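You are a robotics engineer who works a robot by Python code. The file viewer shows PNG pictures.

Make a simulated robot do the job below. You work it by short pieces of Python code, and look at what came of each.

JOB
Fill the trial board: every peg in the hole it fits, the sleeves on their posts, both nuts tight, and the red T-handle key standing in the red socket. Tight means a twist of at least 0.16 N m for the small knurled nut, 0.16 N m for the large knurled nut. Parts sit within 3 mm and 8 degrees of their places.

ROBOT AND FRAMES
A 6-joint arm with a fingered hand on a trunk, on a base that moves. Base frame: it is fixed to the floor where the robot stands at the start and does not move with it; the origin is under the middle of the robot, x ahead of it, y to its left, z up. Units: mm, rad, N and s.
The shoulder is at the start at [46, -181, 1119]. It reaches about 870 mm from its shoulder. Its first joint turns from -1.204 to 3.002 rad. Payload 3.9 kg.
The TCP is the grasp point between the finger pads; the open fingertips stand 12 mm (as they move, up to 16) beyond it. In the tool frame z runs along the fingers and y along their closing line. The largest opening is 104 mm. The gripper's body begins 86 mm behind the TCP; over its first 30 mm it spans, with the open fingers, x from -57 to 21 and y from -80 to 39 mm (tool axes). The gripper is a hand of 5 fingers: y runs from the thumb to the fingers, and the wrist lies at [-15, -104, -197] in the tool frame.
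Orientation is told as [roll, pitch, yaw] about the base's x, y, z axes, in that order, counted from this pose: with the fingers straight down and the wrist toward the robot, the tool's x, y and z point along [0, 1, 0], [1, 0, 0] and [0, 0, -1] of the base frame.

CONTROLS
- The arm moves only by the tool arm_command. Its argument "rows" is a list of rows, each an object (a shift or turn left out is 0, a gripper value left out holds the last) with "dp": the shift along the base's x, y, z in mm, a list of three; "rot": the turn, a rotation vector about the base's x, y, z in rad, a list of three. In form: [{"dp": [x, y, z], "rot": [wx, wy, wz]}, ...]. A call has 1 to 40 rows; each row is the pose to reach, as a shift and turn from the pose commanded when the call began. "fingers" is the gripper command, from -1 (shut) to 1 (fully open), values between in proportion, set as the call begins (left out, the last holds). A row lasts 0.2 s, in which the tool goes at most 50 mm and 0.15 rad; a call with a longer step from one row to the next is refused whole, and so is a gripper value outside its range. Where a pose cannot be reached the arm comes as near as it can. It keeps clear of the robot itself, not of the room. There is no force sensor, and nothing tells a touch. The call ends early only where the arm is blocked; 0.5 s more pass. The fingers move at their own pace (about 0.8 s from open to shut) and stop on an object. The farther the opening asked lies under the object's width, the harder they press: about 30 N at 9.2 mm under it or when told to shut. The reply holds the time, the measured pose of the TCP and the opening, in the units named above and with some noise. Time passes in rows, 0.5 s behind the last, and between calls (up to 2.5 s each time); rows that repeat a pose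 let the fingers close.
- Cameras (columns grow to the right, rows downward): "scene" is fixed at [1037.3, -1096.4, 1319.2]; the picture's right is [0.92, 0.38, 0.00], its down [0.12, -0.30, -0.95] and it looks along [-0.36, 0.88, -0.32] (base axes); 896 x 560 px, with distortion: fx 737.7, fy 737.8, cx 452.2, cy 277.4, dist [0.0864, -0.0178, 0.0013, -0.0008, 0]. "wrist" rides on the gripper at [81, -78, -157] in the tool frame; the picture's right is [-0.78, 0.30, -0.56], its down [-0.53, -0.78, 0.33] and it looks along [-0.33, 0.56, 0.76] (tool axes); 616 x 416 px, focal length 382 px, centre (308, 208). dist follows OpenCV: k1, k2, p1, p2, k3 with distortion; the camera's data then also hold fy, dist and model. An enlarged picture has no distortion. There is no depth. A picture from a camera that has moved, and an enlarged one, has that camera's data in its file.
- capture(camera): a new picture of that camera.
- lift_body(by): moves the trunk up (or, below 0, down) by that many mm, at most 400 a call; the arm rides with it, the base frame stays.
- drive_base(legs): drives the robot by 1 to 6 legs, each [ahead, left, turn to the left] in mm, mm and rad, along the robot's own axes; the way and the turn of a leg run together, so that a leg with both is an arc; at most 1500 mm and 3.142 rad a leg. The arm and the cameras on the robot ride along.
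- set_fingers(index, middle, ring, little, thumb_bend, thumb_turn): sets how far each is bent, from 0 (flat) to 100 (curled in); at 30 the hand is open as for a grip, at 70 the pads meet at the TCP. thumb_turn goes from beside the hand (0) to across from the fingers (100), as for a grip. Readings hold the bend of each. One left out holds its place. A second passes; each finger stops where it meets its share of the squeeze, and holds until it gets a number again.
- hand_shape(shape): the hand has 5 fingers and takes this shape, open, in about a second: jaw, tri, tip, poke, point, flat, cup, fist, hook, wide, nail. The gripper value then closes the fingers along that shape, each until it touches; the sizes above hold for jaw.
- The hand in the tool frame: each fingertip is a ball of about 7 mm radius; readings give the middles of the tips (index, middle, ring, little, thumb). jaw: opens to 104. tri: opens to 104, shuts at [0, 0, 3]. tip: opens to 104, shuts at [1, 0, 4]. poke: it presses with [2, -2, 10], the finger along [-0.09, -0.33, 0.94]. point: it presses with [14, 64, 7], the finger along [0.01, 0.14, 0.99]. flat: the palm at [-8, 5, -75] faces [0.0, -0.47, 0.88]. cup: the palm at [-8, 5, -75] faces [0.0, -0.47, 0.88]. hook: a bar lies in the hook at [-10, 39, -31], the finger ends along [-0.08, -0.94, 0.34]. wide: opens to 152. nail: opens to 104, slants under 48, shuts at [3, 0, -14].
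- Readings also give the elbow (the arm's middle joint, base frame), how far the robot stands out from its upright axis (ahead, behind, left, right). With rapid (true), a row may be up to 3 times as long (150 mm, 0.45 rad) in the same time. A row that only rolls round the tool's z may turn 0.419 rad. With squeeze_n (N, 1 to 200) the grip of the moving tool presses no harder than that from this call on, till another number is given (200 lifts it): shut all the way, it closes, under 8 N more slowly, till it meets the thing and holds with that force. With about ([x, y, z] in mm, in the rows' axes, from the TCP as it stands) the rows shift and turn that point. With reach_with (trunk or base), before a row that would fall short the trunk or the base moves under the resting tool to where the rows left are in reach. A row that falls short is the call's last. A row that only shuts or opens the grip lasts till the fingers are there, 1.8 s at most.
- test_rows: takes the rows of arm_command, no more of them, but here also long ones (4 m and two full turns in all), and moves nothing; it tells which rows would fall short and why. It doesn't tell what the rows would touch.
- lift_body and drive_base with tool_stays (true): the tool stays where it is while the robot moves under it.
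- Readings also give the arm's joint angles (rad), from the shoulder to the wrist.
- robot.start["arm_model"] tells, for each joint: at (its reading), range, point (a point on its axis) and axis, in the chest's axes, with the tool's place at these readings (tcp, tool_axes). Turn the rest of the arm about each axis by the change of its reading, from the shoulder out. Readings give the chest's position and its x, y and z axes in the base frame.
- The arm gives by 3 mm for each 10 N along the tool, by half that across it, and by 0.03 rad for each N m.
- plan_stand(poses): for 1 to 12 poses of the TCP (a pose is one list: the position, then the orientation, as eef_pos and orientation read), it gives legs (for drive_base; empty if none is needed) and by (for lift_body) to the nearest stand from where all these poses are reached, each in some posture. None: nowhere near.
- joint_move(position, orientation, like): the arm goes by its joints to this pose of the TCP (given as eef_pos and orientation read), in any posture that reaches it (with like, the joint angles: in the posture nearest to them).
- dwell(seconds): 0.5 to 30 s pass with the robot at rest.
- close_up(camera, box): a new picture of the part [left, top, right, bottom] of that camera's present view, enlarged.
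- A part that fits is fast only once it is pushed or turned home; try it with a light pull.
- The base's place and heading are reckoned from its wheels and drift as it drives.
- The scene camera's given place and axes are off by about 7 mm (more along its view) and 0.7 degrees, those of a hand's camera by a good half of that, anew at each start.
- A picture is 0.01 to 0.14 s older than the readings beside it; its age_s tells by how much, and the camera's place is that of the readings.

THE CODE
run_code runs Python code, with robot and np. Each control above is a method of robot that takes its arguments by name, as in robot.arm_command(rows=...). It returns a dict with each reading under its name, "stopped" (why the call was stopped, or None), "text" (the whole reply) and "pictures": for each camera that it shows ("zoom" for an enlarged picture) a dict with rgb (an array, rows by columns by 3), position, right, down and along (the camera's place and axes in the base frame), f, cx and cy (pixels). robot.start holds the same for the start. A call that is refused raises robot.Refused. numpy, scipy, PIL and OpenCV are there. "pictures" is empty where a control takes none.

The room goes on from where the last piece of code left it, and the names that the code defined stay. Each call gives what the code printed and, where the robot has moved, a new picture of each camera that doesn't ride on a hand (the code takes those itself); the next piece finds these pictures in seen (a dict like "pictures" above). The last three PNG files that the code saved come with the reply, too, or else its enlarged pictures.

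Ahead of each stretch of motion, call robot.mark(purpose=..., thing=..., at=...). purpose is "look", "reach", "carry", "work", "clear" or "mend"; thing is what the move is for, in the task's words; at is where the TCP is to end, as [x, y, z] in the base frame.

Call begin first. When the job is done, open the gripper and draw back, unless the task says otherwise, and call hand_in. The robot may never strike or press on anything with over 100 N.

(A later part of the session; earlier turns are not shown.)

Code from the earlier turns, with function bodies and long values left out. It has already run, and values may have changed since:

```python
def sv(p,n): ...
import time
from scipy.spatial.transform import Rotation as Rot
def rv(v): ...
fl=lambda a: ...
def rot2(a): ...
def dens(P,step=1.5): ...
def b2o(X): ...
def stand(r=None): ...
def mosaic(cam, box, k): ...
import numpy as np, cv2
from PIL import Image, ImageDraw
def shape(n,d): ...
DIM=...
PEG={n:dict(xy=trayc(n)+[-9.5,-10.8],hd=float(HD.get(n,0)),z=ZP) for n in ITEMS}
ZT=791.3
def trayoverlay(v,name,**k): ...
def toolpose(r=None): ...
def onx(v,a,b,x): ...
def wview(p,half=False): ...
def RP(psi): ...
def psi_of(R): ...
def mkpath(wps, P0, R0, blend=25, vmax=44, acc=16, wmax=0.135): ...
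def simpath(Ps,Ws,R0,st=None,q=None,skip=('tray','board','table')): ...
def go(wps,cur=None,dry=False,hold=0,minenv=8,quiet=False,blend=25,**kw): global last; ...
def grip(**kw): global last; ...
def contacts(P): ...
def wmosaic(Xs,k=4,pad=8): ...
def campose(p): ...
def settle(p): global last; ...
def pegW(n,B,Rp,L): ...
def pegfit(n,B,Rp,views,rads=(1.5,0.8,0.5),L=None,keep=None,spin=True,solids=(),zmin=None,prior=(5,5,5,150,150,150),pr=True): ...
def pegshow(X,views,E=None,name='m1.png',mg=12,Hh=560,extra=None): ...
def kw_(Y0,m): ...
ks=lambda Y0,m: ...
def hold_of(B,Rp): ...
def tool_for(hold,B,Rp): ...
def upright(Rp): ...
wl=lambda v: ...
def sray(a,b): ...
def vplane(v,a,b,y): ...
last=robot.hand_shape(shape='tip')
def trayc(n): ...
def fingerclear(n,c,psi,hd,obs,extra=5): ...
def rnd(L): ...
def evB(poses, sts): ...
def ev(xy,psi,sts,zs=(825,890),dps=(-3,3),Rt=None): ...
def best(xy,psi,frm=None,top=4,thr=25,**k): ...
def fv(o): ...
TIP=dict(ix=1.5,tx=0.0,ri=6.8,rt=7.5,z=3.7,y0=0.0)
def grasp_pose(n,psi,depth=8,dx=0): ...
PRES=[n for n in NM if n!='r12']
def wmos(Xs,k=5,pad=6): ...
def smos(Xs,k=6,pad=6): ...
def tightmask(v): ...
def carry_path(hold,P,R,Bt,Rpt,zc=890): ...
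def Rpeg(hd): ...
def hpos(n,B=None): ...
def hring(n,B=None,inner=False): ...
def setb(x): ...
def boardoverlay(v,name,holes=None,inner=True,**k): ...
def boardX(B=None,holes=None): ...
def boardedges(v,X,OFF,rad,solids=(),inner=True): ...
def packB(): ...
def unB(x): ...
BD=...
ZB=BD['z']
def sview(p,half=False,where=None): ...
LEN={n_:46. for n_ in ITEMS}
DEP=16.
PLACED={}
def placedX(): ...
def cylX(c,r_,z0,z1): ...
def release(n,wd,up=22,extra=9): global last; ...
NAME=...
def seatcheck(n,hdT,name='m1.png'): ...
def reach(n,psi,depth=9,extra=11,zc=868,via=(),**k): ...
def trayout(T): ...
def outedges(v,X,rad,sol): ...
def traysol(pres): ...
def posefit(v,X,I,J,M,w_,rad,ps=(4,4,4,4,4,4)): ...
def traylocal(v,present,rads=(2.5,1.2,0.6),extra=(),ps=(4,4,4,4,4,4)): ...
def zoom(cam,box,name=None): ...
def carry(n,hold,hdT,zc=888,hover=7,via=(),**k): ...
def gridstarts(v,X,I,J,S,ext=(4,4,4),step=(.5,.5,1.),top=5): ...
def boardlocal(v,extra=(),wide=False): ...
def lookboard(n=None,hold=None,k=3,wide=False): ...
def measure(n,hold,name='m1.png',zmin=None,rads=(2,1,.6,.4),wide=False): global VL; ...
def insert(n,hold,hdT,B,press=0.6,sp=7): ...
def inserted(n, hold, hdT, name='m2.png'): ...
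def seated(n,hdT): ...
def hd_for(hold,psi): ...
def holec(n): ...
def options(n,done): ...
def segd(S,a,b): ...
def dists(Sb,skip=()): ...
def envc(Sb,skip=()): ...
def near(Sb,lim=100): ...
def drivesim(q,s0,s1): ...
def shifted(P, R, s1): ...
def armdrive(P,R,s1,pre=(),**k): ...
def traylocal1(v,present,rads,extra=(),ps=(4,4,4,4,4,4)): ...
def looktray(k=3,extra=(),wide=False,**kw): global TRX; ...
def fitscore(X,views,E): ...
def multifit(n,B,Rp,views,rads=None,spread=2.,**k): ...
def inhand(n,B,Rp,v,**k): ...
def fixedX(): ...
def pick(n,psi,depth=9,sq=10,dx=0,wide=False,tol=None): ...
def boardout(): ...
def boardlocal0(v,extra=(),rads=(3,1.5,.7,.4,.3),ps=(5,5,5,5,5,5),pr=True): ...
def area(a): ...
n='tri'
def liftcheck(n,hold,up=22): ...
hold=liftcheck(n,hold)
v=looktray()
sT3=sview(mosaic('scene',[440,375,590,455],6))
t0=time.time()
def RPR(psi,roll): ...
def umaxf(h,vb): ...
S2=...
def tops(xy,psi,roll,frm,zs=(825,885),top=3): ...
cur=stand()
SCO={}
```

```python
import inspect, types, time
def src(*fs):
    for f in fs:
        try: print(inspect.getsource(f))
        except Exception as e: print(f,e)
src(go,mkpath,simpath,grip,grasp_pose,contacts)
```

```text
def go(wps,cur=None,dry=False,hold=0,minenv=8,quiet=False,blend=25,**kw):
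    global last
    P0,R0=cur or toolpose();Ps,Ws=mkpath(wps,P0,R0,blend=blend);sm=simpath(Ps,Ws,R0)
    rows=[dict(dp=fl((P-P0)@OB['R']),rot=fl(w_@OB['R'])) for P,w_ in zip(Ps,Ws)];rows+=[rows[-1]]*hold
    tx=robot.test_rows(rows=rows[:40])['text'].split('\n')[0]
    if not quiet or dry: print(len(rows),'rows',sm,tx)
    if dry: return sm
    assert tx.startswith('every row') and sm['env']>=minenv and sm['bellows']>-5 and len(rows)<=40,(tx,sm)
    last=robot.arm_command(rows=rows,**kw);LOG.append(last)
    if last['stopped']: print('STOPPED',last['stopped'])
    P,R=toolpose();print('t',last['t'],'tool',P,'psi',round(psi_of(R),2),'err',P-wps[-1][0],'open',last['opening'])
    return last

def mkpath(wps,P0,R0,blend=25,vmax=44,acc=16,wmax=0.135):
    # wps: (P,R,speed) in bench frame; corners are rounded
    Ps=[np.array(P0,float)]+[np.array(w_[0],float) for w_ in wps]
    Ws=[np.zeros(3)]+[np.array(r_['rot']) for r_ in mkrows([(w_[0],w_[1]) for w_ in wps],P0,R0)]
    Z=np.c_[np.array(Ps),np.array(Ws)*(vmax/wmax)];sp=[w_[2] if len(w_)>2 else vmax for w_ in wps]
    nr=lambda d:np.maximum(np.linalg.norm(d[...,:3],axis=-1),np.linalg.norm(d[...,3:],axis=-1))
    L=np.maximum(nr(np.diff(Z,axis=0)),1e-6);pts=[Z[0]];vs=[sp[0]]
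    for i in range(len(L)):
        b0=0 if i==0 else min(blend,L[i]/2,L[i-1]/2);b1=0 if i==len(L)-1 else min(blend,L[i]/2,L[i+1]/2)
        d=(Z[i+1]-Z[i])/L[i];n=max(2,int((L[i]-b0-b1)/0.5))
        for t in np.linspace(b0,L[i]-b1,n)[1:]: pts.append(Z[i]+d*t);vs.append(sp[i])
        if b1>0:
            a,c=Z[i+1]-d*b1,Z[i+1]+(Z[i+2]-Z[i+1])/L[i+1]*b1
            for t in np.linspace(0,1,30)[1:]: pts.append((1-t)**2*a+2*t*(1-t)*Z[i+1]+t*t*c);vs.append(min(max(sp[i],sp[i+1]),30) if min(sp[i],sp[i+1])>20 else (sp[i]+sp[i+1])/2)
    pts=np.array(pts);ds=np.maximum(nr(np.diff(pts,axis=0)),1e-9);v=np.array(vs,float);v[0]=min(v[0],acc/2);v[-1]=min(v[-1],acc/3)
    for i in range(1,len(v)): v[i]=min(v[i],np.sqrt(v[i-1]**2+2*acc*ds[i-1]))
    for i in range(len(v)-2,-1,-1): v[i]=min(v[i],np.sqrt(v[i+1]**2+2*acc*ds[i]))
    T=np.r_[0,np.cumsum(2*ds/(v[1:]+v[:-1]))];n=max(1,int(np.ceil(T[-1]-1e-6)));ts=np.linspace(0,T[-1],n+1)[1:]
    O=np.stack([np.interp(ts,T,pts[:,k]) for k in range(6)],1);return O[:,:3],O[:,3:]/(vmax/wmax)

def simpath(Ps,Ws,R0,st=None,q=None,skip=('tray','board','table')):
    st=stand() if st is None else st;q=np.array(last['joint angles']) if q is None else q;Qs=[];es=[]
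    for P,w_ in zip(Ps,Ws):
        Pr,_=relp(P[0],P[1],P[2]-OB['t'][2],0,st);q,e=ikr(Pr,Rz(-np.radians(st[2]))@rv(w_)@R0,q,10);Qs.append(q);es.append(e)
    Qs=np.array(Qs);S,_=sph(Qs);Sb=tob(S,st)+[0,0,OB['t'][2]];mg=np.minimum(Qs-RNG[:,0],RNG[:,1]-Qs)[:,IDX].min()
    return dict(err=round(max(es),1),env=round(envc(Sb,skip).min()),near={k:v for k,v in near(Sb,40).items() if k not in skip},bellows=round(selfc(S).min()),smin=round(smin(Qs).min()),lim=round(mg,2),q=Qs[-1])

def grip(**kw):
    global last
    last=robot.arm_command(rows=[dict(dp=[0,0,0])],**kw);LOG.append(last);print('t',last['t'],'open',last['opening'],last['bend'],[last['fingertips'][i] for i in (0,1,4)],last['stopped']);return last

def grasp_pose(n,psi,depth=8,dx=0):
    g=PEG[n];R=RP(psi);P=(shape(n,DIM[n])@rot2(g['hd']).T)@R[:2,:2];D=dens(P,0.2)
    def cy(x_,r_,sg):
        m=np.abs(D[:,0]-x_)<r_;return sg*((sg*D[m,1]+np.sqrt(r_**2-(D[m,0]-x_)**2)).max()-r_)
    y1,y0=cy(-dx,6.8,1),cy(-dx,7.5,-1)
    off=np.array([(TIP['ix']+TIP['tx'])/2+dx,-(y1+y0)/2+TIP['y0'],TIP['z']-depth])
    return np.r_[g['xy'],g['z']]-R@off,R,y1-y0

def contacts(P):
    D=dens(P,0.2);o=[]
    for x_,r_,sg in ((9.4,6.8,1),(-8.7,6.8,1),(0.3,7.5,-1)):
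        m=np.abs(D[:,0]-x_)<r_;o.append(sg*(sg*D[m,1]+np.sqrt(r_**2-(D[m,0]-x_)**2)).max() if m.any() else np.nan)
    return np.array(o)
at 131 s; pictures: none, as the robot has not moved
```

```python
print(DIM);print({k:(np.round(v['xy'],1),round(v['hd'],1),round(v['z'],1)) for k,v in PEG.items()});print(PLACED,PRES,NAME)
print({k:v for k,v in last.items() if k not in('pictures','text','reading')})
print(robot.start['arm_model'])
print(robot.start['text'][:3000])
```

```text
{'r12': [6], 'r16': [8], 'r20': [10], 'r24': [12], 'hexL': [20], 'hexS': [15], 'whiteL': [14, 26], 'whiteM': [12, 20], 'sq20': [20], 'sq16': [16], 'sq12': [12], 'oval': [8, 14], 'tri': [15], 'trap': [16, 14, 26], 'D': [13, 3], 'slS': [np.float64(8.862133321192246)], 'slL': [np.float64(11.215351448604544)], 'nutS': [12.7], 'nutL': [15]}
{'r12': (array([ 686.1, -477.4]), 2.4, 831.4), 'hexL': (array([ 743.9, -520.9]), 11.9, 831.4), 'whiteL': (array([ 801.6, -521.2]), 99.5, 831.4), 'sq20': (array([ 802.3, -435.3]), 13.5, 831.4), 'oval': (array([ 801.9, -478.3]), 127.8, 831.4), 'r16': (array([ 744.5, -391.9]), 5.2, 831.4), 'tri': (array([ 570.1, -519.8]), np.float64(75.4), 831.4), 'r24': (array([ 571.8, -391.8]), 1.4, 831.4), 'trap': (array([ 628.1, -477.1]), 125.6, 831.4), 'r20': (array([ 628.4, -434.1]), 1.2, 831.4), 'sq12': (array([ 627.8, -519.8]), np.float64(-16.7), 831.4), 'hexS': (array([ 570.5, -433.9]), np.float64(38.1), 831.4), 'whiteM': (array([ 686.7, -391.6]), np.float64(101.9), 831.4), 'D': (array([ 685.3, -433.1]), 126.9, 831.4), 'sq16': (array([ 685.8, -520.5]), -18.3, 831.4), 'slS': (array([ 744.6, -434.2]), 1.0, 817.6), 'slL': (array([ 571.5, -477.6]), -1.0, 817.8), 'nutS': (array([ 628.1, -392.9]), 0.0, 805), 'nutL': (array([ 744.3, -480.8]), 0.0, 805)}
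{'sq16': np.float64(89.75545968900127), 'whiteM': np.float64(179.75545968900127), 'r16': np.float64(107.25072730776596), 'hexS': np.float64(59.75545968900127), 'r24': np.float64(34.49844743896298), 'r20': np.float64(80.90428036366757), 'sq12': np.float64(89.75545968900127)} ['hexL', 'whiteL', 'sq20', 'oval', 'trap', 'D', 'slS', 'slL', 'nutS', 'nutL'] {'r12': '12 mm round peg', 'r16': '16 mm round peg', 'r20': '20 mm round peg', 'r24': '24 mm round peg', 'hexL': 'large hex peg', 'hexS': 'small hex peg', 'whiteL': 'large white peg', 'whiteM': 'small white peg', 'sq20': '20 mm square peg', 'sq16': '16 mm square peg', 'sq12': '12 mm square peg', 'oval': 'oval peg', 'tri': 'triangular peg', 'trap': 'trapezoid peg', 'D': 'D-shaped peg', 'slS': 'small sleeve', 'slL': 'large sleeve', 'nutS': 'small knurled nut', 'nutL': 'large knurled nut'}
{'stopped': None, 't': 131.4, 'eef_pos': [723.0722359882291, -280.9510940780272, 851.1958969625471], 'orientation': [-0.0029442491864365705, -0.0007380783063779539, -0.4102257861842259], 'opening': 0.1, 'shape': 'tip', 'bend': [68.0, 93.0, 95.0, 96.0, 71.0, 100.0], 'fingertips': [[1.9, 4.5, 4.7], [-8.0, -3.0, -46.2], [-24.9, -6.6, -54.0], [-36.0, -7.3, -61.9], [0.2, -7.8, 2.8]], 'joint angles': [-0.031, 0.731, 0.0, 1.414, 0.154, -1.08, 1.122], 'elbow': [323.4, -336.2, 1085.9], "joints allow a turn about the tool's z of": [1.396, -1.745], 'trunk travel left (down, up)': [-434.0, 23.0], 'robot x, y, heading': [59.2, -31.1, 0.628], 'stands out': [430.0, 317.0, 297.0, 644.0], 'chest position': [40.3, -51.7, 1331.0], 'chest axes': [[0.8096, 0.587, -0.0021], [-0.587, 0.8096, 0.0039], [0.004, -0.0019, 1.0]]}
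{'at': [1.00775, 1.03376, 0.0, 2.06909, -1.94988, 2.02057, -2.6707], 'range': [[-1.15192, 2.96706], [-0.40143, 2.56563], [0.0, 0.0], [0.03491, 2.51327], [-2.86234, 2.86234], [-2.00713, 2.00713], [-3.00197, 3.00197]], 'point': [[38.2, -107.7, 1.3], [38.2, -177.4, 1.5], [81.1, -262.8, -25.2], [197.2, -462.0, -62.4], [241.5, -444.5, 27.2], [275.5, -304.3, 186.8], [314.4, -304.6, 147.9]], 'axis': [[-0.0005, -1.0, 0.0035], [-0.5326, -0.0027, -0.8464], [0.0, 0.0, 0.0], [-0.7275, -0.5097, 0.4594], [0.2611, 0.4136, 0.8723], [-0.3202, 0.8895, -0.3259], [0.7066, -0.0049, -0.7076]], 'slides': [False, False, False, False, False, False, False], 'tcp': [406.3, -290.5, 5.9], 'tool_axes': [[0.001, 1.0, -0.006], [0.9904, -0.0001, 0.1384], [0.1384, -0.0061, -0.9904]]}
t: 0.0
eef_pos: [412.7, -298.0, 1070.3]
orientation: [0.002, 0.0, -0.001]
opening: 103.6
shape: jaw
bend: [30.0, 30.0, 30.0, 30.0, 30.0, 97.0]
fingertips: [[6.3, 57.8, 2.0], [-10.7, 58.2, 4.4], [-28.1, 58.8, -0.1], [-42.4, 57.3, -18.5], [0.3, -59.0, 1.5]]
joint angles: [1.007, 1.033, 0.0, 2.07, -1.95, 2.021, -2.67]
elbow: [195.0, -466.4, 1032.3]
trunk travel left (down, up): [-229.0, 228.0]
robot x, y, heading: [0.1, 0.4, -0.0]
stands out: [489.0, 284.0, 284.0, 548.0]
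chest position: [8.8, -4.0, 1124.0]
chest axes: [[0.9905, 0.0005, -0.1377], [0.0, 1.0, 0.0035], [0.1377, -0.0035, 0.9905]]
at 131 s; pictures: none, as the robot has not moved
```

```python
seated('r20',PLACED['r20'])
Xs=np.array([[u,v,z] for u in(520,850) for v in(-560,-350) for z in(780,840)])
s_=smos(Xs,4);Image.fromarray(s_.p['rgb']).save('m1.png')
Xs=np.array([[u,v,z] for u in(500,720) for v in(-220,90) for z in(780,850)])
s2=smos(Xs,5);Image.fromarray(s2.p['rgb']).save('m2.png')
```

```text
r20 top above board 30.3
at 131 s; pictures: m3.png, m1.png, m2.png
```

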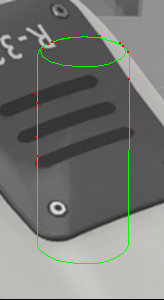

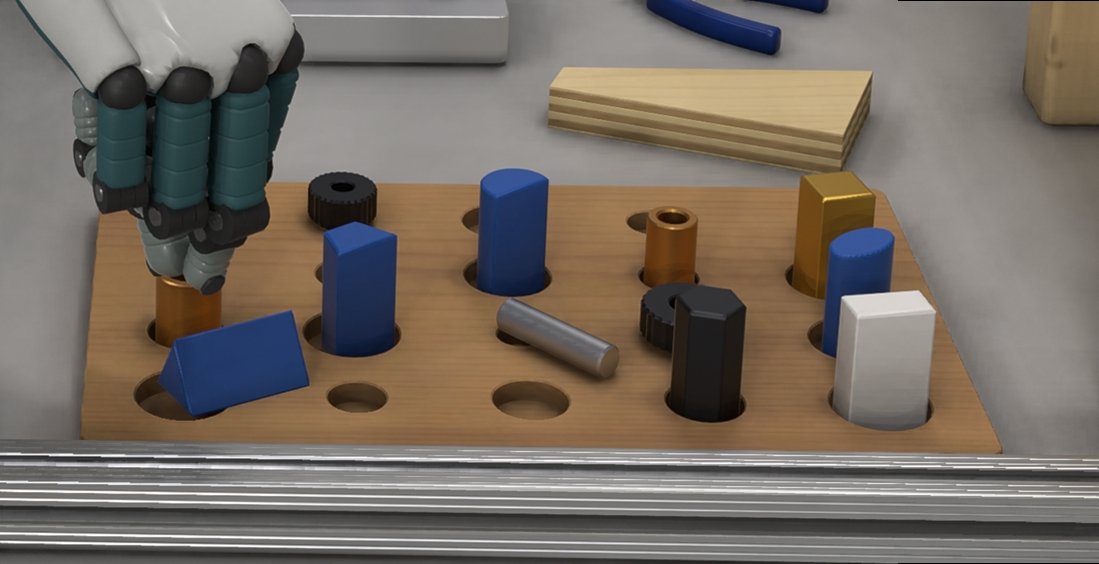

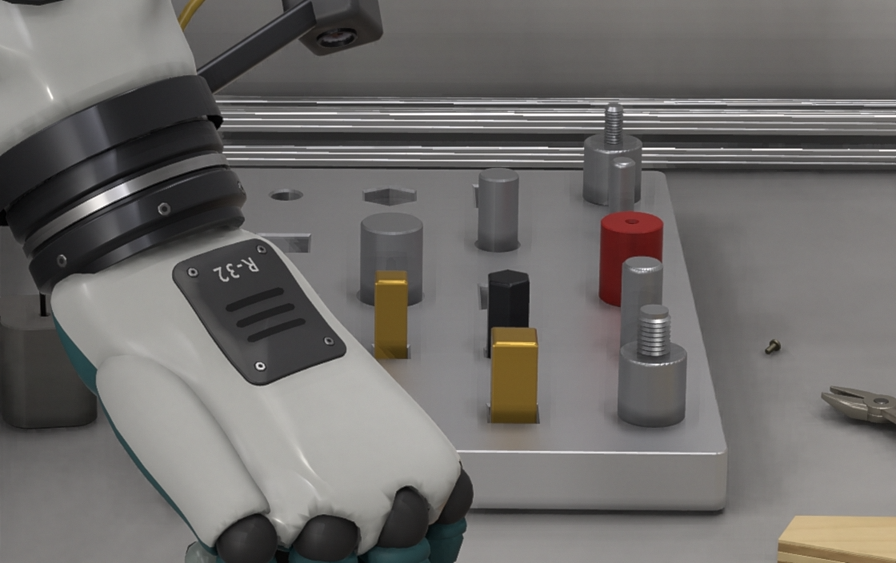

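```python
print(S2.shape,S2.min(0),S2.max(0))
st=stand();print(st)
for psi in (-48.1,11.9):
    s,o=tops(PEG['hexL']['xy'],psi,0,st,top=5);print('pick',psi,o)
for psi in (-60,0,60,120):
    s,o=tops(hpos('hexL'),psi,0,np.array([105,-60,25.]),top=5);print('place',psi,o)
```

```text
(800, 3) [  20 -420    0] [140 220  90]
[ 40.97 -51.42  14.94]
pick -48.1 [([110, -60, 20], 30), ([110, -100, 20], 43), ([80, -140, 20], 29), ([140, -60, 10], 35), ([140, -60, 20], 49)]
pick 11.9 [([140, -180, 0], 28), ([140, -100, 10], 21), ([110, -220, 0], 18), ([140, -220, 0], 18), ([140, -140, 0], 17)]
place -60 [([50, -140, 90], -24), ([20, -140, 90], -24), ([80, 60, 70], -27), ([50, 60, 70], -27), ([20, -60, 80], -27)]
place 0 [([20, 20, 40], 1), ([80, 60, 40], 1), ([50, 60, 40], 1), ([20, 60, 40], 1), ([105, 100, 40], 1)]
place 60 [([20, -20, 40], 25), ([20, 20, 40], 28), ([20, 20, 30], 31), ([105, 60, 30], 25), ([80, 60, 30], 28)]
place 120 [([50, -60, 30], 26), ([50, -20, 30], 31), ([50, 20, 30], 27), ([20, -20, 40], 32), ([50, -140, 40], 26)]
at 131 s; pictures: none, as the robot has not moved
```

```python
n='hexL';psi=PEG[n]['hd']-60
area('tray')
Pg_,Rg_,wd=grasp_pose(n,psi,9);P,R=toolpose();print(Pg_,wd)
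robot.mark(purpose='reach',thing=NAME[n],at=fl(b2o(Pg_)))
armdrive(np.r_[Pg_[:2],864],Rg_,(112,-62,20),pre=[(np.r_[P[:2]+[10,0],864],R)],fingers=fv(wd+11))
v=looktray(wide=True);trayoverlay(v,'m1.png',k=0.6)
```

```text
[ 743.63 -521.1   825.39] 19.99856157589367
4 rows {'err': np.float64(0.0), 'env': 68, 'near': {}, 'bellows': 119, 'smin': 70, 'lim': np.float64(0.91), 'q': array([ 0.35,  0.66,  0.  ,  0.98,  0.08, -1.04,  1.02])} every row is in reach
drive (82, {}, 108, 389, array([[ 630., -564.,  864.],
       [ 744., -521.,  864.]]))
t 132.8 tool [ 633.02 -564.88  864.37] psi -53.24 err [ 3.33 -0.48  0.37] open 31.0
stand [113.26 -65.72  20.16] t 134.5
tray fit (441, np.float64(0.53), np.float64(0.75)) [229, 228, 227, 226, 225, 225, 221, 219, 219]
tool [ 746.92 -521.33  862.3 ] shift [ 1.23  0.27 -0.64] dyaw(mrad) 0.5 tilt vs reading [-0.38  6.97] tilt [-3.06  4.95]
at 135 s; pictures: scene, m1.png
```

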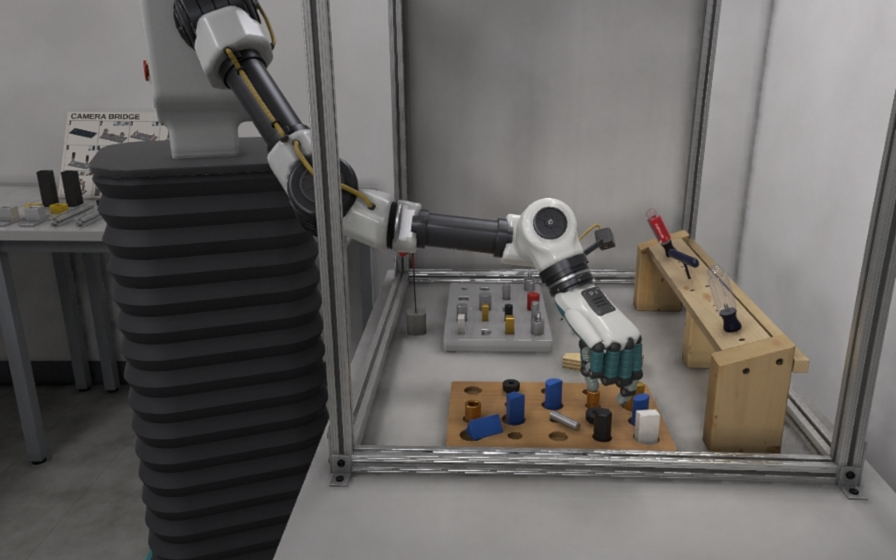

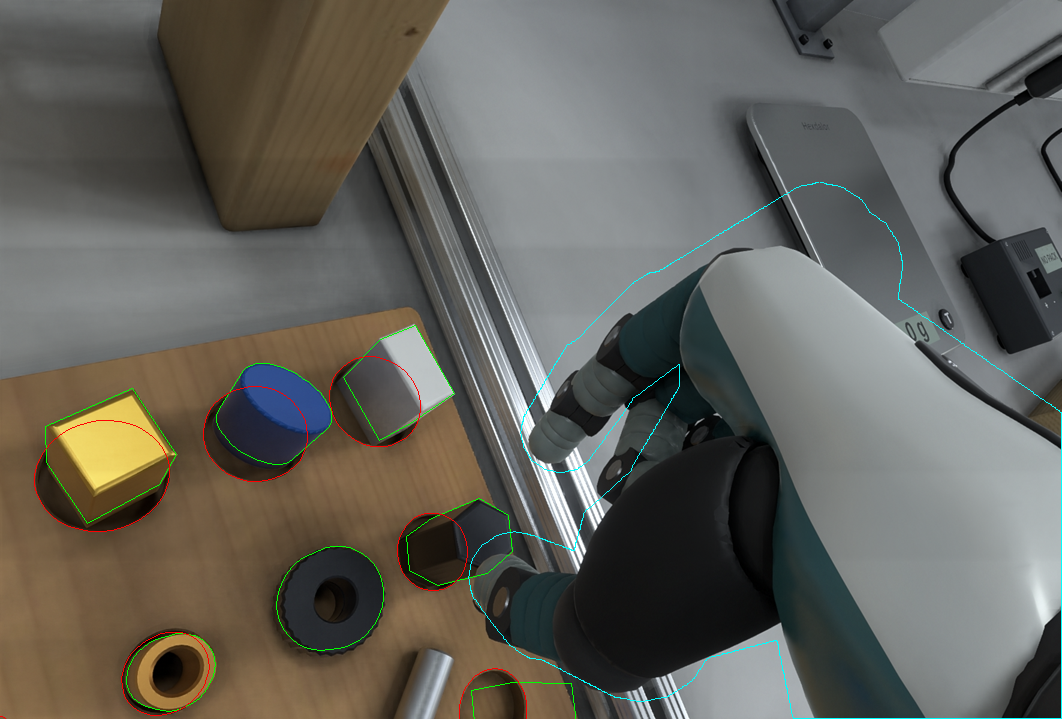

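```python
KEEP={'tray_hexL':v}
hold=pick(n,psi,sq=10)
```

```text
tray fit (441, np.float64(0.51), np.float64(0.75)) [229, 229, 226]
tool [ 746.92 -521.32  862.3 ] shift [0.   0.01 0.  ] dyaw(mrad) -0.0 tilt vs reading [-0.45  6.99] tilt [-3.08  4.87]
peg moved by [-0.08  0.09] 2.58 n 58
t 136.0 tool [ 743.83 -519.54  826.03] psi -46.85 err [0.28 1.48 0.64] open 31.0
tray fit (471, np.float64(0.52), np.float64(0.73)) [246, 246, 244]
tool [ 742.13 -519.96  827.08] shift [-0.17  0.9   1.09] dyaw(mrad) -0.7 tilt vs reading [-1.1   5.04] tilt [-6.93 -1.49]
grasp error in tool axes [0.32 1.74 1.69]
t 137.5 open 16.4 [65.0, 96.0, 98.0, 100.0, 62.0, 100.0] [[1.0, 13.3, 3.8], [-8.9, -1.8, -51.9], [0.2, -17.1, 2.0]] None
hold [ 0.69 -0.66 41.69]
at 137 s; pictures: scene, m2.png
```

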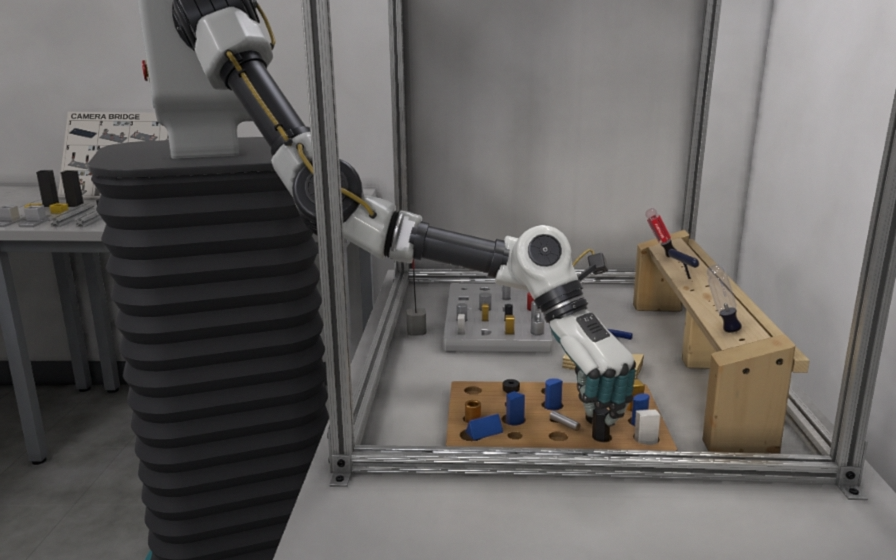

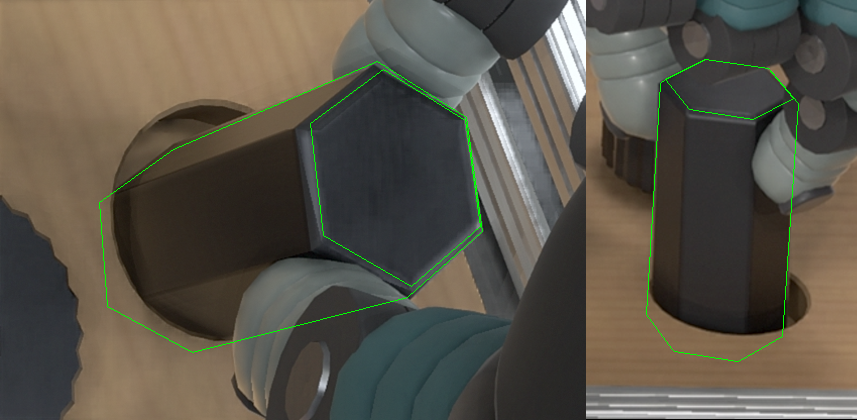

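```python
def carryd(n,hold,hdT,st,zc=886,via=(),tgt=None):
    P,R=toolpose();area('board');P,R=toolpose();Tt=tool_for(hold,np.r_[hpos(n) if tgt is None else tgt,ZB],Rpeg(hdT))
    robot.mark(purpose='carry',thing=NAME[n],at=fl(b2o(Tt[0]-[0,0,DEP])))
    pre=([(P+[0,0,10],R,14),(np.r_[P[:2],zc],R)] if P[2]<zc-8 else [])+list(via)
    return armdrive(np.r_[Tt[0][:2],zc],Tt[1],st,pre=pre)
hdT=120+BD['th']
carryd(n,hold,hdT,(85,60,30))
v=lookboard(n,hold,wide=True);boardoverlay(v,'m1.png',k=.6)
```

```text
17 rows {'err': np.float64(0.0), 'env': 67, 'near': {}, 'bellows': 47, 'smin': 68, 'lim': np.float64(0.58), 'q': array([ 0.01,  0.34,  0.  ,  1.93,  0.61, -1.32, -0.38])} every row is in reach
drive (43, {}, 96, 85, array([[ 608., -162.,  886.],
       [ 589.,   49.,  886.]]))
t 141.9 tool [ 608.73 -160.43  885.32] psi 49.88 err [ 1.06  1.17 -0.68] open 16.3
stand [87.02 62.29 29.6 ] t 143.7
board fit n 291 med 0.16 in 0.89 score 204
scores [202, 202, 202, 202, 202, 202, 202, 202, 202, 202, 202, 202, 202, 202, 201, 201]
tool [588.31  49.23 886.47] shift [-1.46 -3.85 -0.74] dyaw(mrad) 2.3 tilt vs reading [-1.42 -0.98] tilt [ 0.23 -2.43]
at 144 s; pictures: scene, m1.png
```

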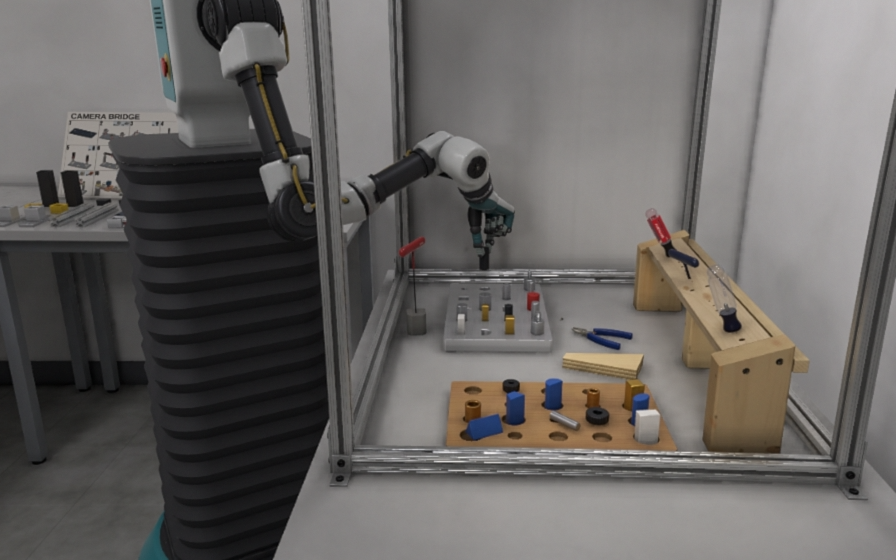

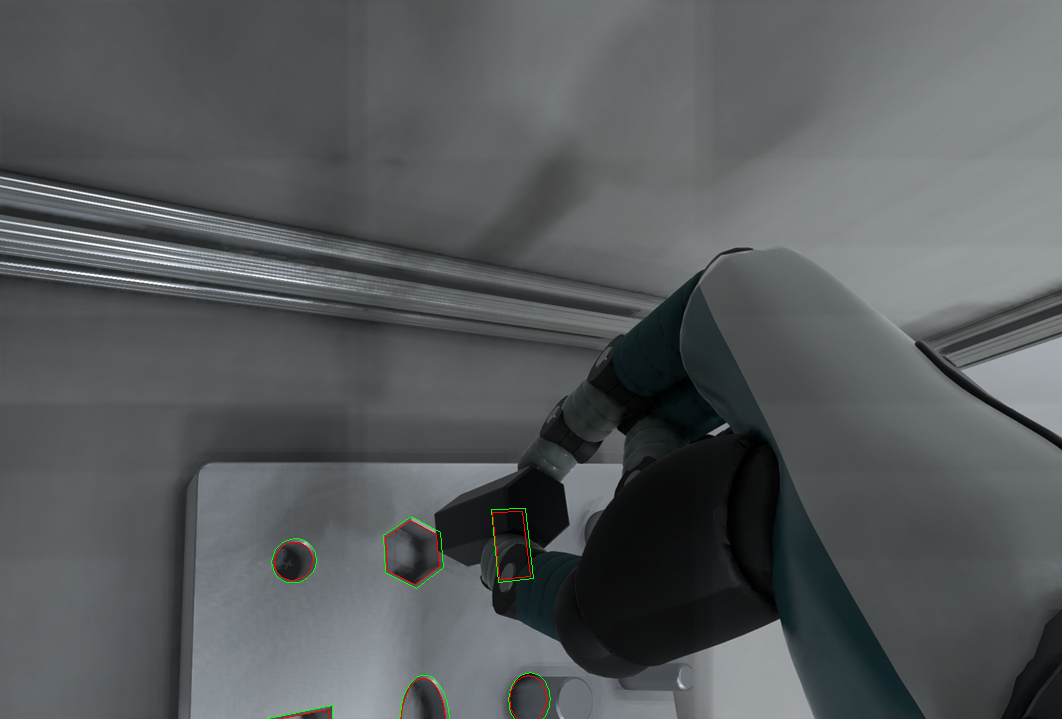

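```python
B,Rp,hold=measure(n,hold,'m2.png')
Tt=tool_for(hold,np.r_[hpos(n),ZB+6],Rpeg(hdT));print(Tt[0],psi_of(Tt[1]),Tt[1][:,2])
assert np.linalg.norm(Tt[1][:2,2])<.08
go([Tt+(16,)],hold=1)
B,Rp,hold=measure(n,hold)
```

```text
board fit n 280 med 0.16 in 0.86 score 189
scores [187, 187, 187, 187, 187, 187, 187, 186, 186, 186]
tool [588.3   49.22 886.47] shift [-0.01 -0.01  0.  ] dyaw(mrad) 0.1 tilt vs reading [-1.25 -1.06] tilt [ 0.31 -2.26]
peg scores [138, 135, 134, 133, 133, 127, 100, 85, 84, 82, 66] [138, 138, 138, 138, 137, 137, 137, 137, 137, 137, 137]
peg [587.01  49.5  845.51] axis [-21.37 -23.1 ] hd 120.78 n [142, 46] med [0.26, 0.51] sd [0.03 0.01 0.06 0.87 0.77 2.28]
off hole [-1.44  1.11] height 43.11 hold [ 1.25 -0.35 40.96] slip [ 0.56  0.31 -0.72]
[590.63  49.02 849.33] 58.90164365945866 [-0.02 -0.02 -1.  ]
4 rows {'err': np.float64(0.0), 'env': 38, 'near': {'keyh': (38, 3)}, 'bellows': 32, 'smin': 85, 'lim': np.float64(0.62), 'q': array([ 0.03,  0.28,  0.  ,  1.82,  0.55, -1.29, -0.44])} every row is in reach
t 144.8 tool [592.58  46.45 848.48] psi 58.84 err [ 1.95 -2.57 -0.84] open 16.3
board fit n 238 med 0.27 in 0.81 score 131
scores [132, 131, 131, 130, 130, 130, 130, 129, 125, 72]
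tool [590.05  48.56 849.06] shift [0.26 0.76 0.96] dyaw(mrad) 0.3 tilt vs reading [-1.17 -1.64] tilt [-24.56 -25.45]
peg scores [129, 129, 129, 123, 101, 92, 92, 91, 84, 67, 64] [130, 129, 129, 129, 129, 129, 129, 129, 93, 83, 82]
peg [587.9   47.96 808.04] axis [-0.6  -1.67] hd 119.72 n [142, 44] med [0.24, 0.29] sd [0.02 0.02 0.05 1.06 0.75 2.56]
off hole [-0.55 -0.43] height 5.63 hold [ 1.12 -0.21 41.06] slip [-0.13  0.14  0.1 ]
at 145 s; pictures: scene, m2.png, m1.png
```

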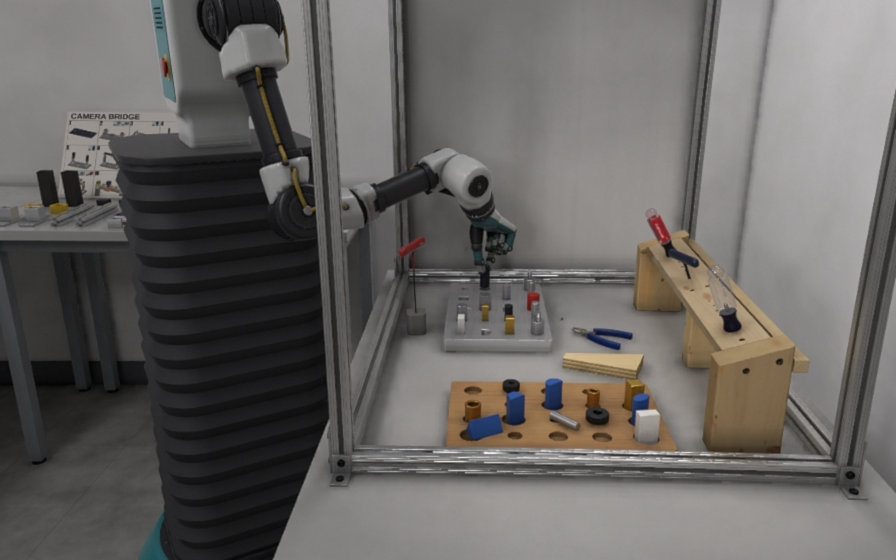

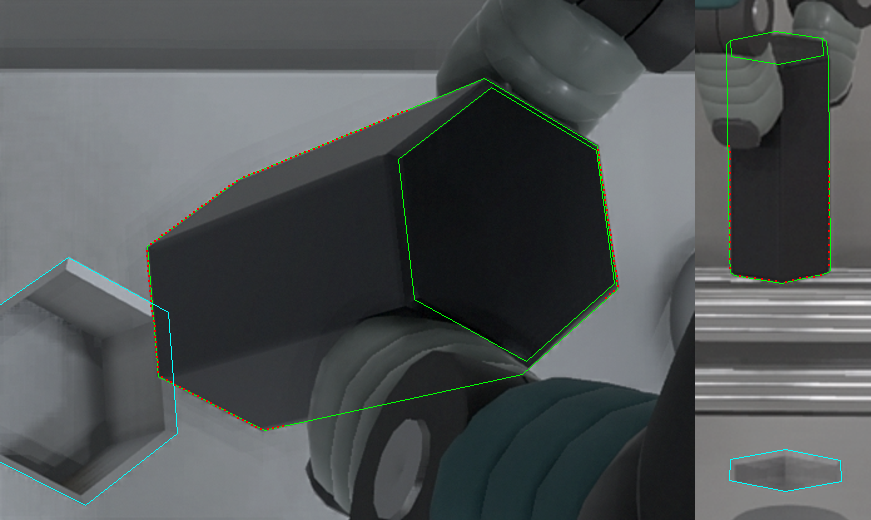

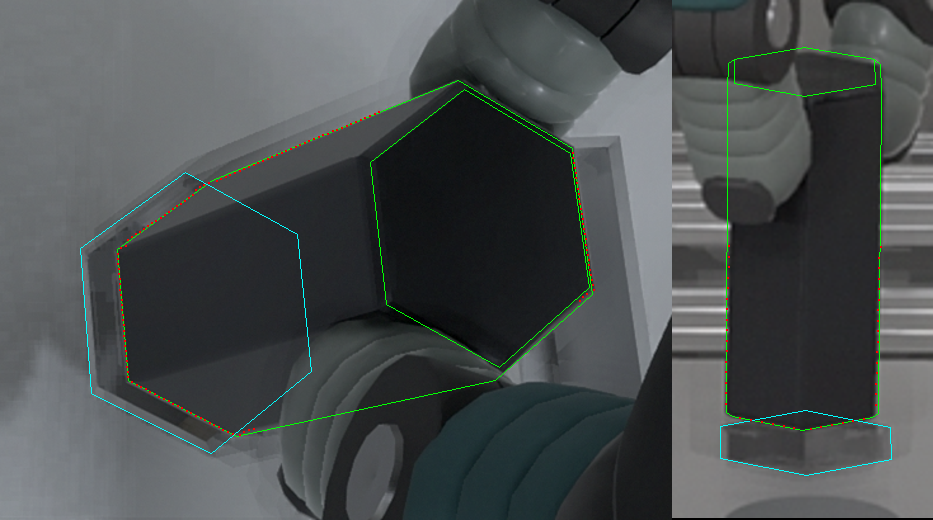

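```python
insert(n,hold,hdT,B,press=1.0);inserted(n,hold,hdT)
st=stand()
for psi_ in (13.5,103.5,-76.5):
  for roll in (0,-15):
    s,o=tops(PEG['sq20']['xy'],psi_,roll,st,top=3);print('pick sq20',psi_,roll,o)
for psi_ in (0,90):
  for roll in (0,-15):
    s,o=tops(hpos('sq20'),psi_,roll,np.array([135,-80,25.]),top=3);print('place',psi_,roll,o)
```

```text
t 146.2 tool [592.83  46.89 826.54] psi 58.86 err [ 2.21 -2.17  0.12] open 16.4
board fit n 238 med 0.22 in 0.85 score 144
scores [146, 145, 145, 145, 144, 144, 144, 143, 143, 142]
tool [591.13  48.91 827.53] shift [-0.37  2.06  0.54] dyaw(mrad) 1.3 tilt vs reading [-1.34 -1.3 ] tilt [-22.86 -24.8 ]
tool says foot at [ 0.62 -0.05] -15.9 ; picture says foot depth -15.48 n 49
pick sq20 13.5 0 [([140, -60, 30], 14), ([110, -100, 30], 14), ([140, -100, 20], 14)]
pick sq20 13.5 -15 [([140, -20, 30], 20), ([140, -20, 20], 20), ([110, -60, 30], 20)]
pick sq20 103.5 0 [([140, -300, 60], -6), ([110, -420, 70], -10), ([140, -380, 60], -13)]
pick sq20 103.5 -15 [([139, -220, 50], 1), ([139, -260, 50], -6), ([139, -220, 40], -10)]
pick sq20 -76.5 0 [([139, 20, 40], -18), ([139, -20, 40], -18), ([140, -20, 30], -18)]
pick sq20 -76.5 -15 [([139, -60, 50], -32), ([139, -100, 50], -32), ([139, -140, 40], -32)]
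place 0 0 [([80, 20, 40], -1), ([20, -20, 40], -1), ([50, 20, 40], -1)]
place 0 -15 [([50, 20, 50], 21), ([20, -20, 50], 21), ([80, 60, 50], 21)]
place 90 0 [([110, -60, 30], -7), ([140, -60, 30], -7), ([80, -60, 30], -7)]
place 90 -15 [([140, -20, 30], -7), ([110, -20, 30], -7), ([80, -20, 30], -7)]
at 146 s; pictures: scene, m2.png
```

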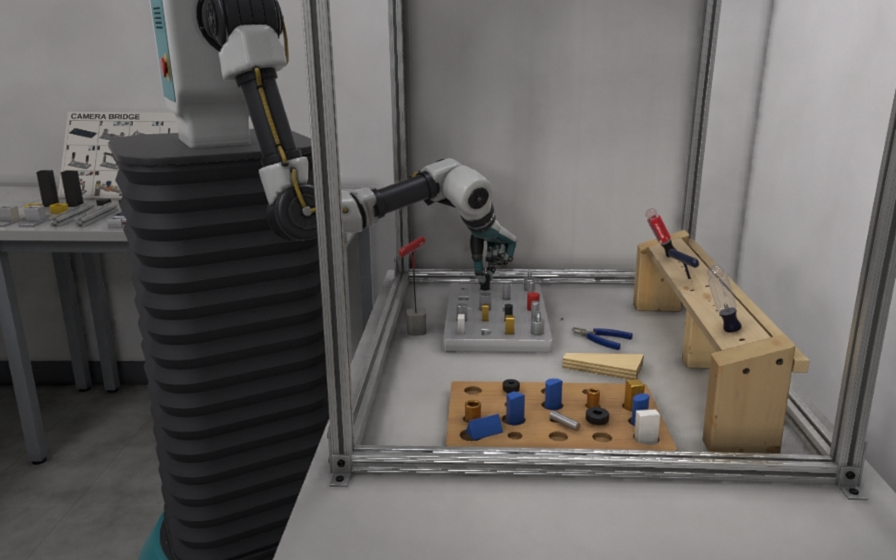

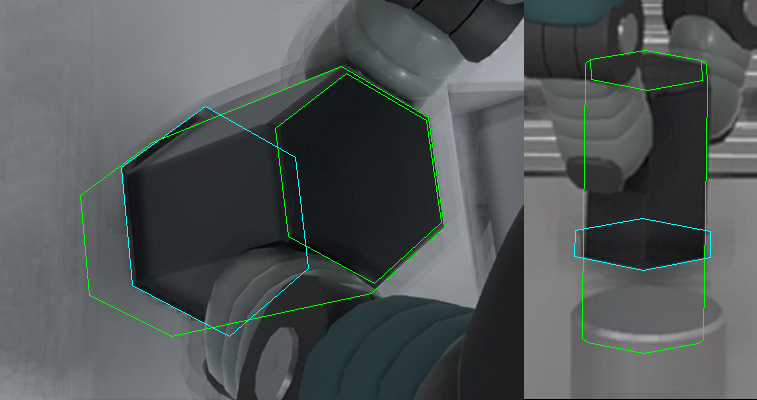

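```python
def grasp_pose(n,psi,depth=8,dx=0,roll=0):
    g=PEG[n];R=RP(psi);P=(shape(n,DIM[n])@rot2(g['hd']).T)@R[:2,:2];D=dens(P,0.2)
    def cy(x_,r_,sg):
        m=np.abs(D[:,0]-x_)<r_;return sg*((sg*D[m,1]+np.sqrt(r_**2-(D[m,0]-x_)**2)).max()-r_)
    y1,y0=cy(-dx,6.8,1),cy(-dx,7.5,-1)
    C=np.r_[g['xy'],g['z']-depth]-R@[dx,0,0];R=RPR(psi,roll)
    return C-R@np.array([(TIP['ix']+TIP['tx'])/2,-(y1+y0)/2+TIP['y0'],TIP['z']]),R,y1-y0
def pick(n,psi,depth=9,sq=10,dx=0,wide=False,tol=None,roll=0):
    v=looktray(wide=wide);KEEP['tray_'+n]=v
    B0=np.r_[PEG[n]['xy'],PEG[n]['z']-LEN[n]];R0p=Rpeg(PEG[n]['hd']);tightmask(v);rnd_=n[0]=='r' or n[:2] in('sl','nu')
    B,Rp,X,E=pegfit(n,B0,R0p,[v],rads=(1,.6,.4),zmin=ZT+3,prior=(2,2,.05,1,1,50),spin=not rnd_,pr=False,solids=traysol([m for m in PRES if m!=n]))
    dh=0 if rnd_ else (np.degrees(np.arctan2(Rp[1,0],Rp[0,0]))-PEG[n]['hd']+180)%360-180;print('peg moved by',B[:2]-B0[:2],round(dh,2),'n',len(E[0][0]))
    pegshow(X,[v],E,'m2.png',Hh=400,mg=15)
    assert np.abs(B[:2]-B0[:2]).max()<1.2 and abs(dh)<4 and len(E[0][0])>20
    PEG[n]['xy']=B[:2].copy();PEG[n]['hd']+=dh/2
    Pg_,Rg_,wd=grasp_pose(n,psi+dh/2,depth,dx,roll);P,R=toolpose()
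    go([(Pg_+[0,0,min(15,P[2]-Pg_[2]-2)],Rg_,12),(Pg_,Rg_,8)],quiet=True,blend=4)
    tol=tol or (0.8 if rnd_ or n in('tri','oval','D') else 2)
    for it in range(3):
        v=looktray();P,R=toolpose();e=RP(psi).T@(Pg_-P);print('grasp error in tool axes',e)
        if abs(e[0])<tol and abs(e[1])<2.5 and abs(e[2])<2.5: break
        assert it<2
        go([(Pg_,Rg_,3)],quiet=True)
    grip(fingers=-1,squeeze_n=sq);PRES.remove(n)
    h=(R.T@(np.r_[PEG[n]['xy'],PEG[n]['z']-LEN[n]]-P)-[0,e[1]+.7,0],R.T@Rpeg(PEG[n]['hd']))
    X=pegW(n,P+R@h[0],R@h[1],LEN[n]);vw=wmos(X,5);vw.C,vw.A=v.C.copy(),v.A.copy();pegshow(X,[vw,smos(X,6)],None,'m2.png',Hh=420,mg=10);print('hold',h[0]);return h
def reachd(n,psi,st,roll=0,zc=866,via=(),extra=11,depth=9,z1=None):
    area('tray');Pg_,Rg_,wd=grasp_pose(n,psi,depth,0,roll);P,R=toolpose()
    robot.mark(purpose='reach',thing=NAME[n],at=fl(b2o(Pg_)))
    pre=([(np.r_[P[:2],zc+6],R)] if P[2]<zc-8 else [])+list(via)
    armdrive(np.r_[Pg_[:2],z1 or zc],Rg_,st,pre=pre,fingers=fv(wd+extra));return wd
sts=[(u,v,h) for u in(100,110,120,130,138) for v in(-80,-60,-40,-20,0,20) for h in(20,25,30,35,40)]
sc=ev(PEG['sq20']['xy'],13.5,sts,zs=(825,885),Rt=RPR(13.5,-15))
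print([(s,round(a)) for s,a in zip(sts,sc) if a>17])
sts=[(u,v,h) for u in(50,65,80,95,105) for v in(0,20,40,60) for h in(35,40,45,50)]
sc=ev(hpos('sq20'),0,sts,zs=(825,885),Rt=RPR(0,-15))
print([(s,round(a)) for s,a in zip(sts,sc) if a>15])
```

```text
[((100, -80, 25), 19), ((100, -80, 30), 19), ((100, -80, 35), 19), ((100, -60, 30), 19), ((100, -60, 35), 18), ((110, -80, 20), 19), ((110, -80, 25), 19), ((110, -80, 30), 19), ((110, -80, 35), 19), ((110, -60, 25), 19), ((110, -60, 30), 19), ((110, -40, 30), 18), ((120, -80, 20), 19), ((120, -80, 25), 19), ((120, -80, 30), 19), ((120, -60, 20), 19), ((120, -60, 25), 19), ((120, -60, 30), 19), ((120, -40, 25), 19), ((120, -40, 30), 19), ((130, -80, 20), 19), ((130, -80, 25), 19), ((130, -80, 30), 19), ((130, -60, 20), 19), ((130, -60, 25), 19), ((130, -60, 30), 19), ((130, -40, 20), 19), ((130, -40, 25), 19), ((130, -40, 30), 19), ((130, -20, 25), 19), ((130, -20, 30), 19), ((138, -80, 20), 19), ((138, -80, 25), 19), ((138, -80, 30), 19), ((138, -60, 20), 19), ((138, -60, 25), 19), ((138, -60, 30), 19), ((138, -40, 20), 19), ((138, -40, 25), 19), ((138, -40, 30), 19), ((138, -20, 20), 19), ((138, -20, 25), 19), ((138, -20, 30), 19), ((138, 0, 25), 18)]
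[((50, 0, 50), 19), ((50, 20, 50), 20), ((50, 40, 45), 20), ((50, 40, 50), 20), ((50, 60, 45), 20), ((50, 60, 50), 20), ((65, 20, 50), 20), ((65, 40, 50), 20), ((65, 60, 45), 20), ((65, 60, 50), 20), ((80, 20, 50), 16), ((80, 40, 50), 20), ((80, 60, 45), 20), ((80, 60, 50), 20), ((95, 40, 50), 20), ((95, 60, 50), 20), ((105, 60, 50), 20)]
at 146 s; pictures: none, as the robot has not moved
```

```python
release('hexL',20);PLACED['hexL']=hdT
n='sq20';psi=PEG[n]['hd']
wd=reachd(n,psi,(116,-52,29),roll=-15,zc=874,z1=866)
v=looktray(wide=True);trayoverlay(v,'m1.png',k=0.6)
seated('hexL',PLACED['hexL']);seated('r20',PLACED['r20'])
```

```text
t 147.5 open 31.0 [58.0, 95.0, 96.0, 97.0, 57.0, 100.0] [[0.2, 21.9, 4.3], [-8.3, -3.6, -51.0], [1.5, -23.1, 3.6]] None
13 rows {'err': np.float64(0.0), 'env': 32, 'near': {'keyh': (32, 3)}, 'bellows': 33, 'smin': 59, 'lim': np.float64(0.63), 'q': array([ 0.14,  0.84,  0.  ,  1.12,  0.6 , -0.75, -0.03])} every row is in reach
drive (24, {'rack': (24, 11), 'tools': (28, 11)}, 50, 314, array([[ 779., -314.,  866.],
       [ 802., -435.,  866.]]))
t 151.0 tool [ 778.4  -313.04  865.38] psi 14.47 err [-0.18  0.95 -0.62] open 29.8
stand [117.25 -49.09  29.54] t 152.4
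tray fit (309, np.float64(0.36), np.float64(0.86)) [186, 185, 185, 185, 184, 184, 184, 183, 177]
tool [ 801.   -435.51  865.31] shift [-0.22 -2.32 -0.36] dyaw(mrad) -4.0 tilt vs reading [-2.5   4.29] tilt [  56.39 -247.48]
hexL top above board 29.8
r20 top above board 29.74
at 152 s; pictures: scene, m1.png, m3.png
```

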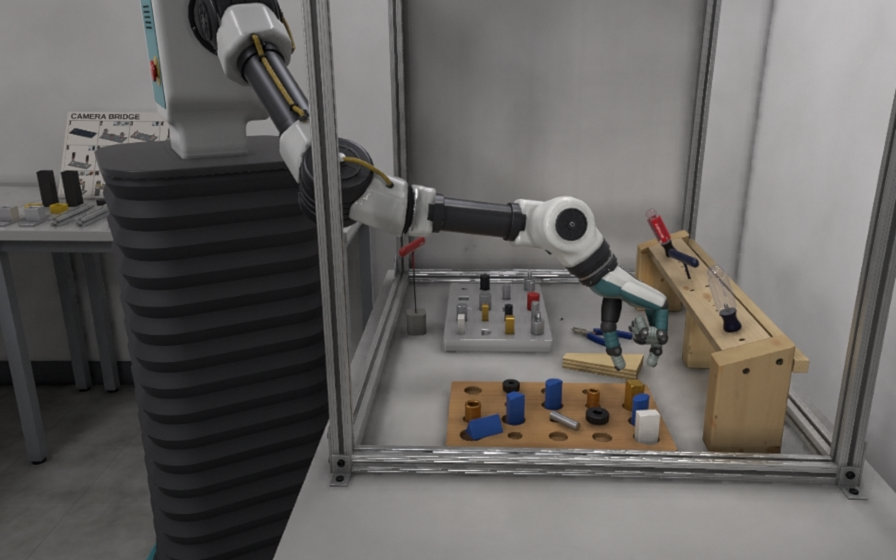

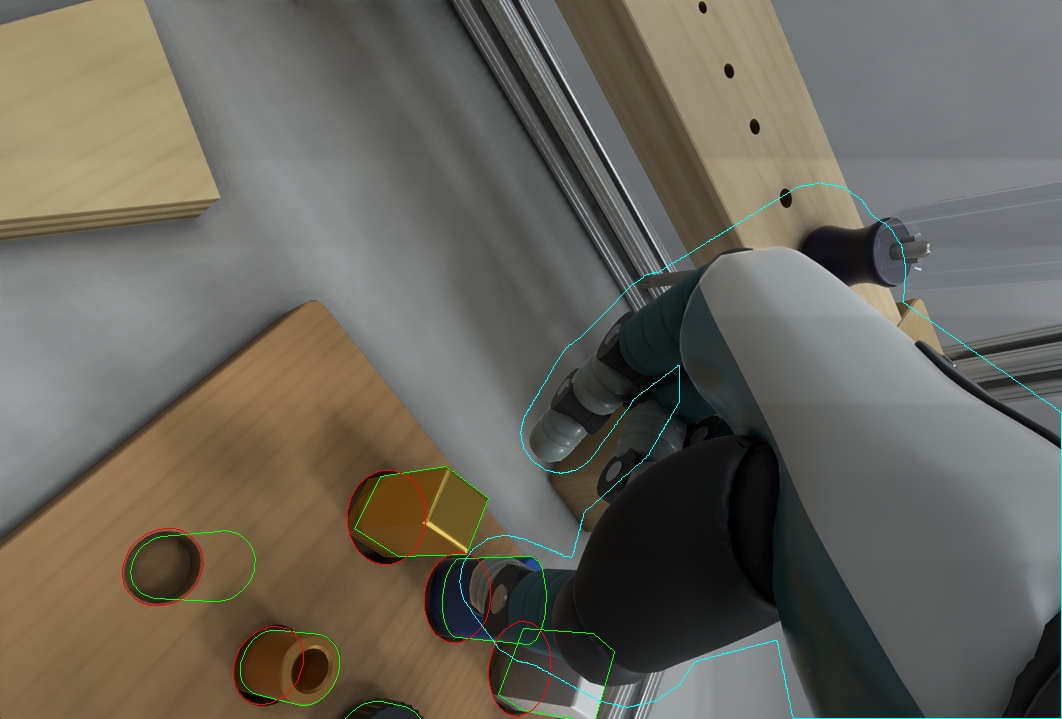

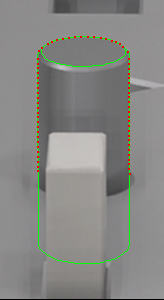

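```python
hold=pick(n,psi,sq=12,roll=-15)
```

```text
tray fit (309, np.float64(0.36), np.float64(0.86)) [185, 184, 173]
tool [ 801.01 -435.5   865.29] shift [ 0.01  0.   -0.01] dyaw(mrad) -0.1 tilt vs reading [-2.61  4.37] tilt [  56.3  -247.59]
peg moved by [-0.16  0.1 ] -0.9 n 99
t 153.7 tool [ 803.9  -432.34  825.31] psi 13.1 err [ 1.86  2.35 -0.05] open 29.8
tray fit (227, np.float64(0.22), np.float64(0.87)) [145, 144, 143]
tool [ 802.1  -431.91  824.85] shift [-1.   -0.51 -0.48] dyaw(mrad) -0.9 tilt vs reading [-2.58 -0.05] tilt [  57.22 -252.8 ]
grasp error in tool axes [-2.68 -0.71 -0.51]
t 154.2 tool [ 802.   -436.58  826.64] psi 12.93 err [-0.04 -1.89  1.28] open 29.8
tray fit (232, np.float64(0.21), np.float64(0.86)) [148, 147, 145]
tool [ 801.49 -435.22  825.96] shift [0.74 1.08 0.64] dyaw(mrad) 2.1 tilt vs reading [-2.7   0.02] tilt [  58.   -259.61]
grasp error in tool axes [0.39 0.65 0.59]
t 155.7 open 15.1 [63.0, 96.0, 99.0, 99.0, 65.0, 100.0] [[1.1, 15.1, 4.4], [-8.6, -3.0, -52.4], [-0.8, -14.4, 4.0]] None
hold [10.6  -0.64 39.16]
at 156 s; pictures: scene, m2.png
```

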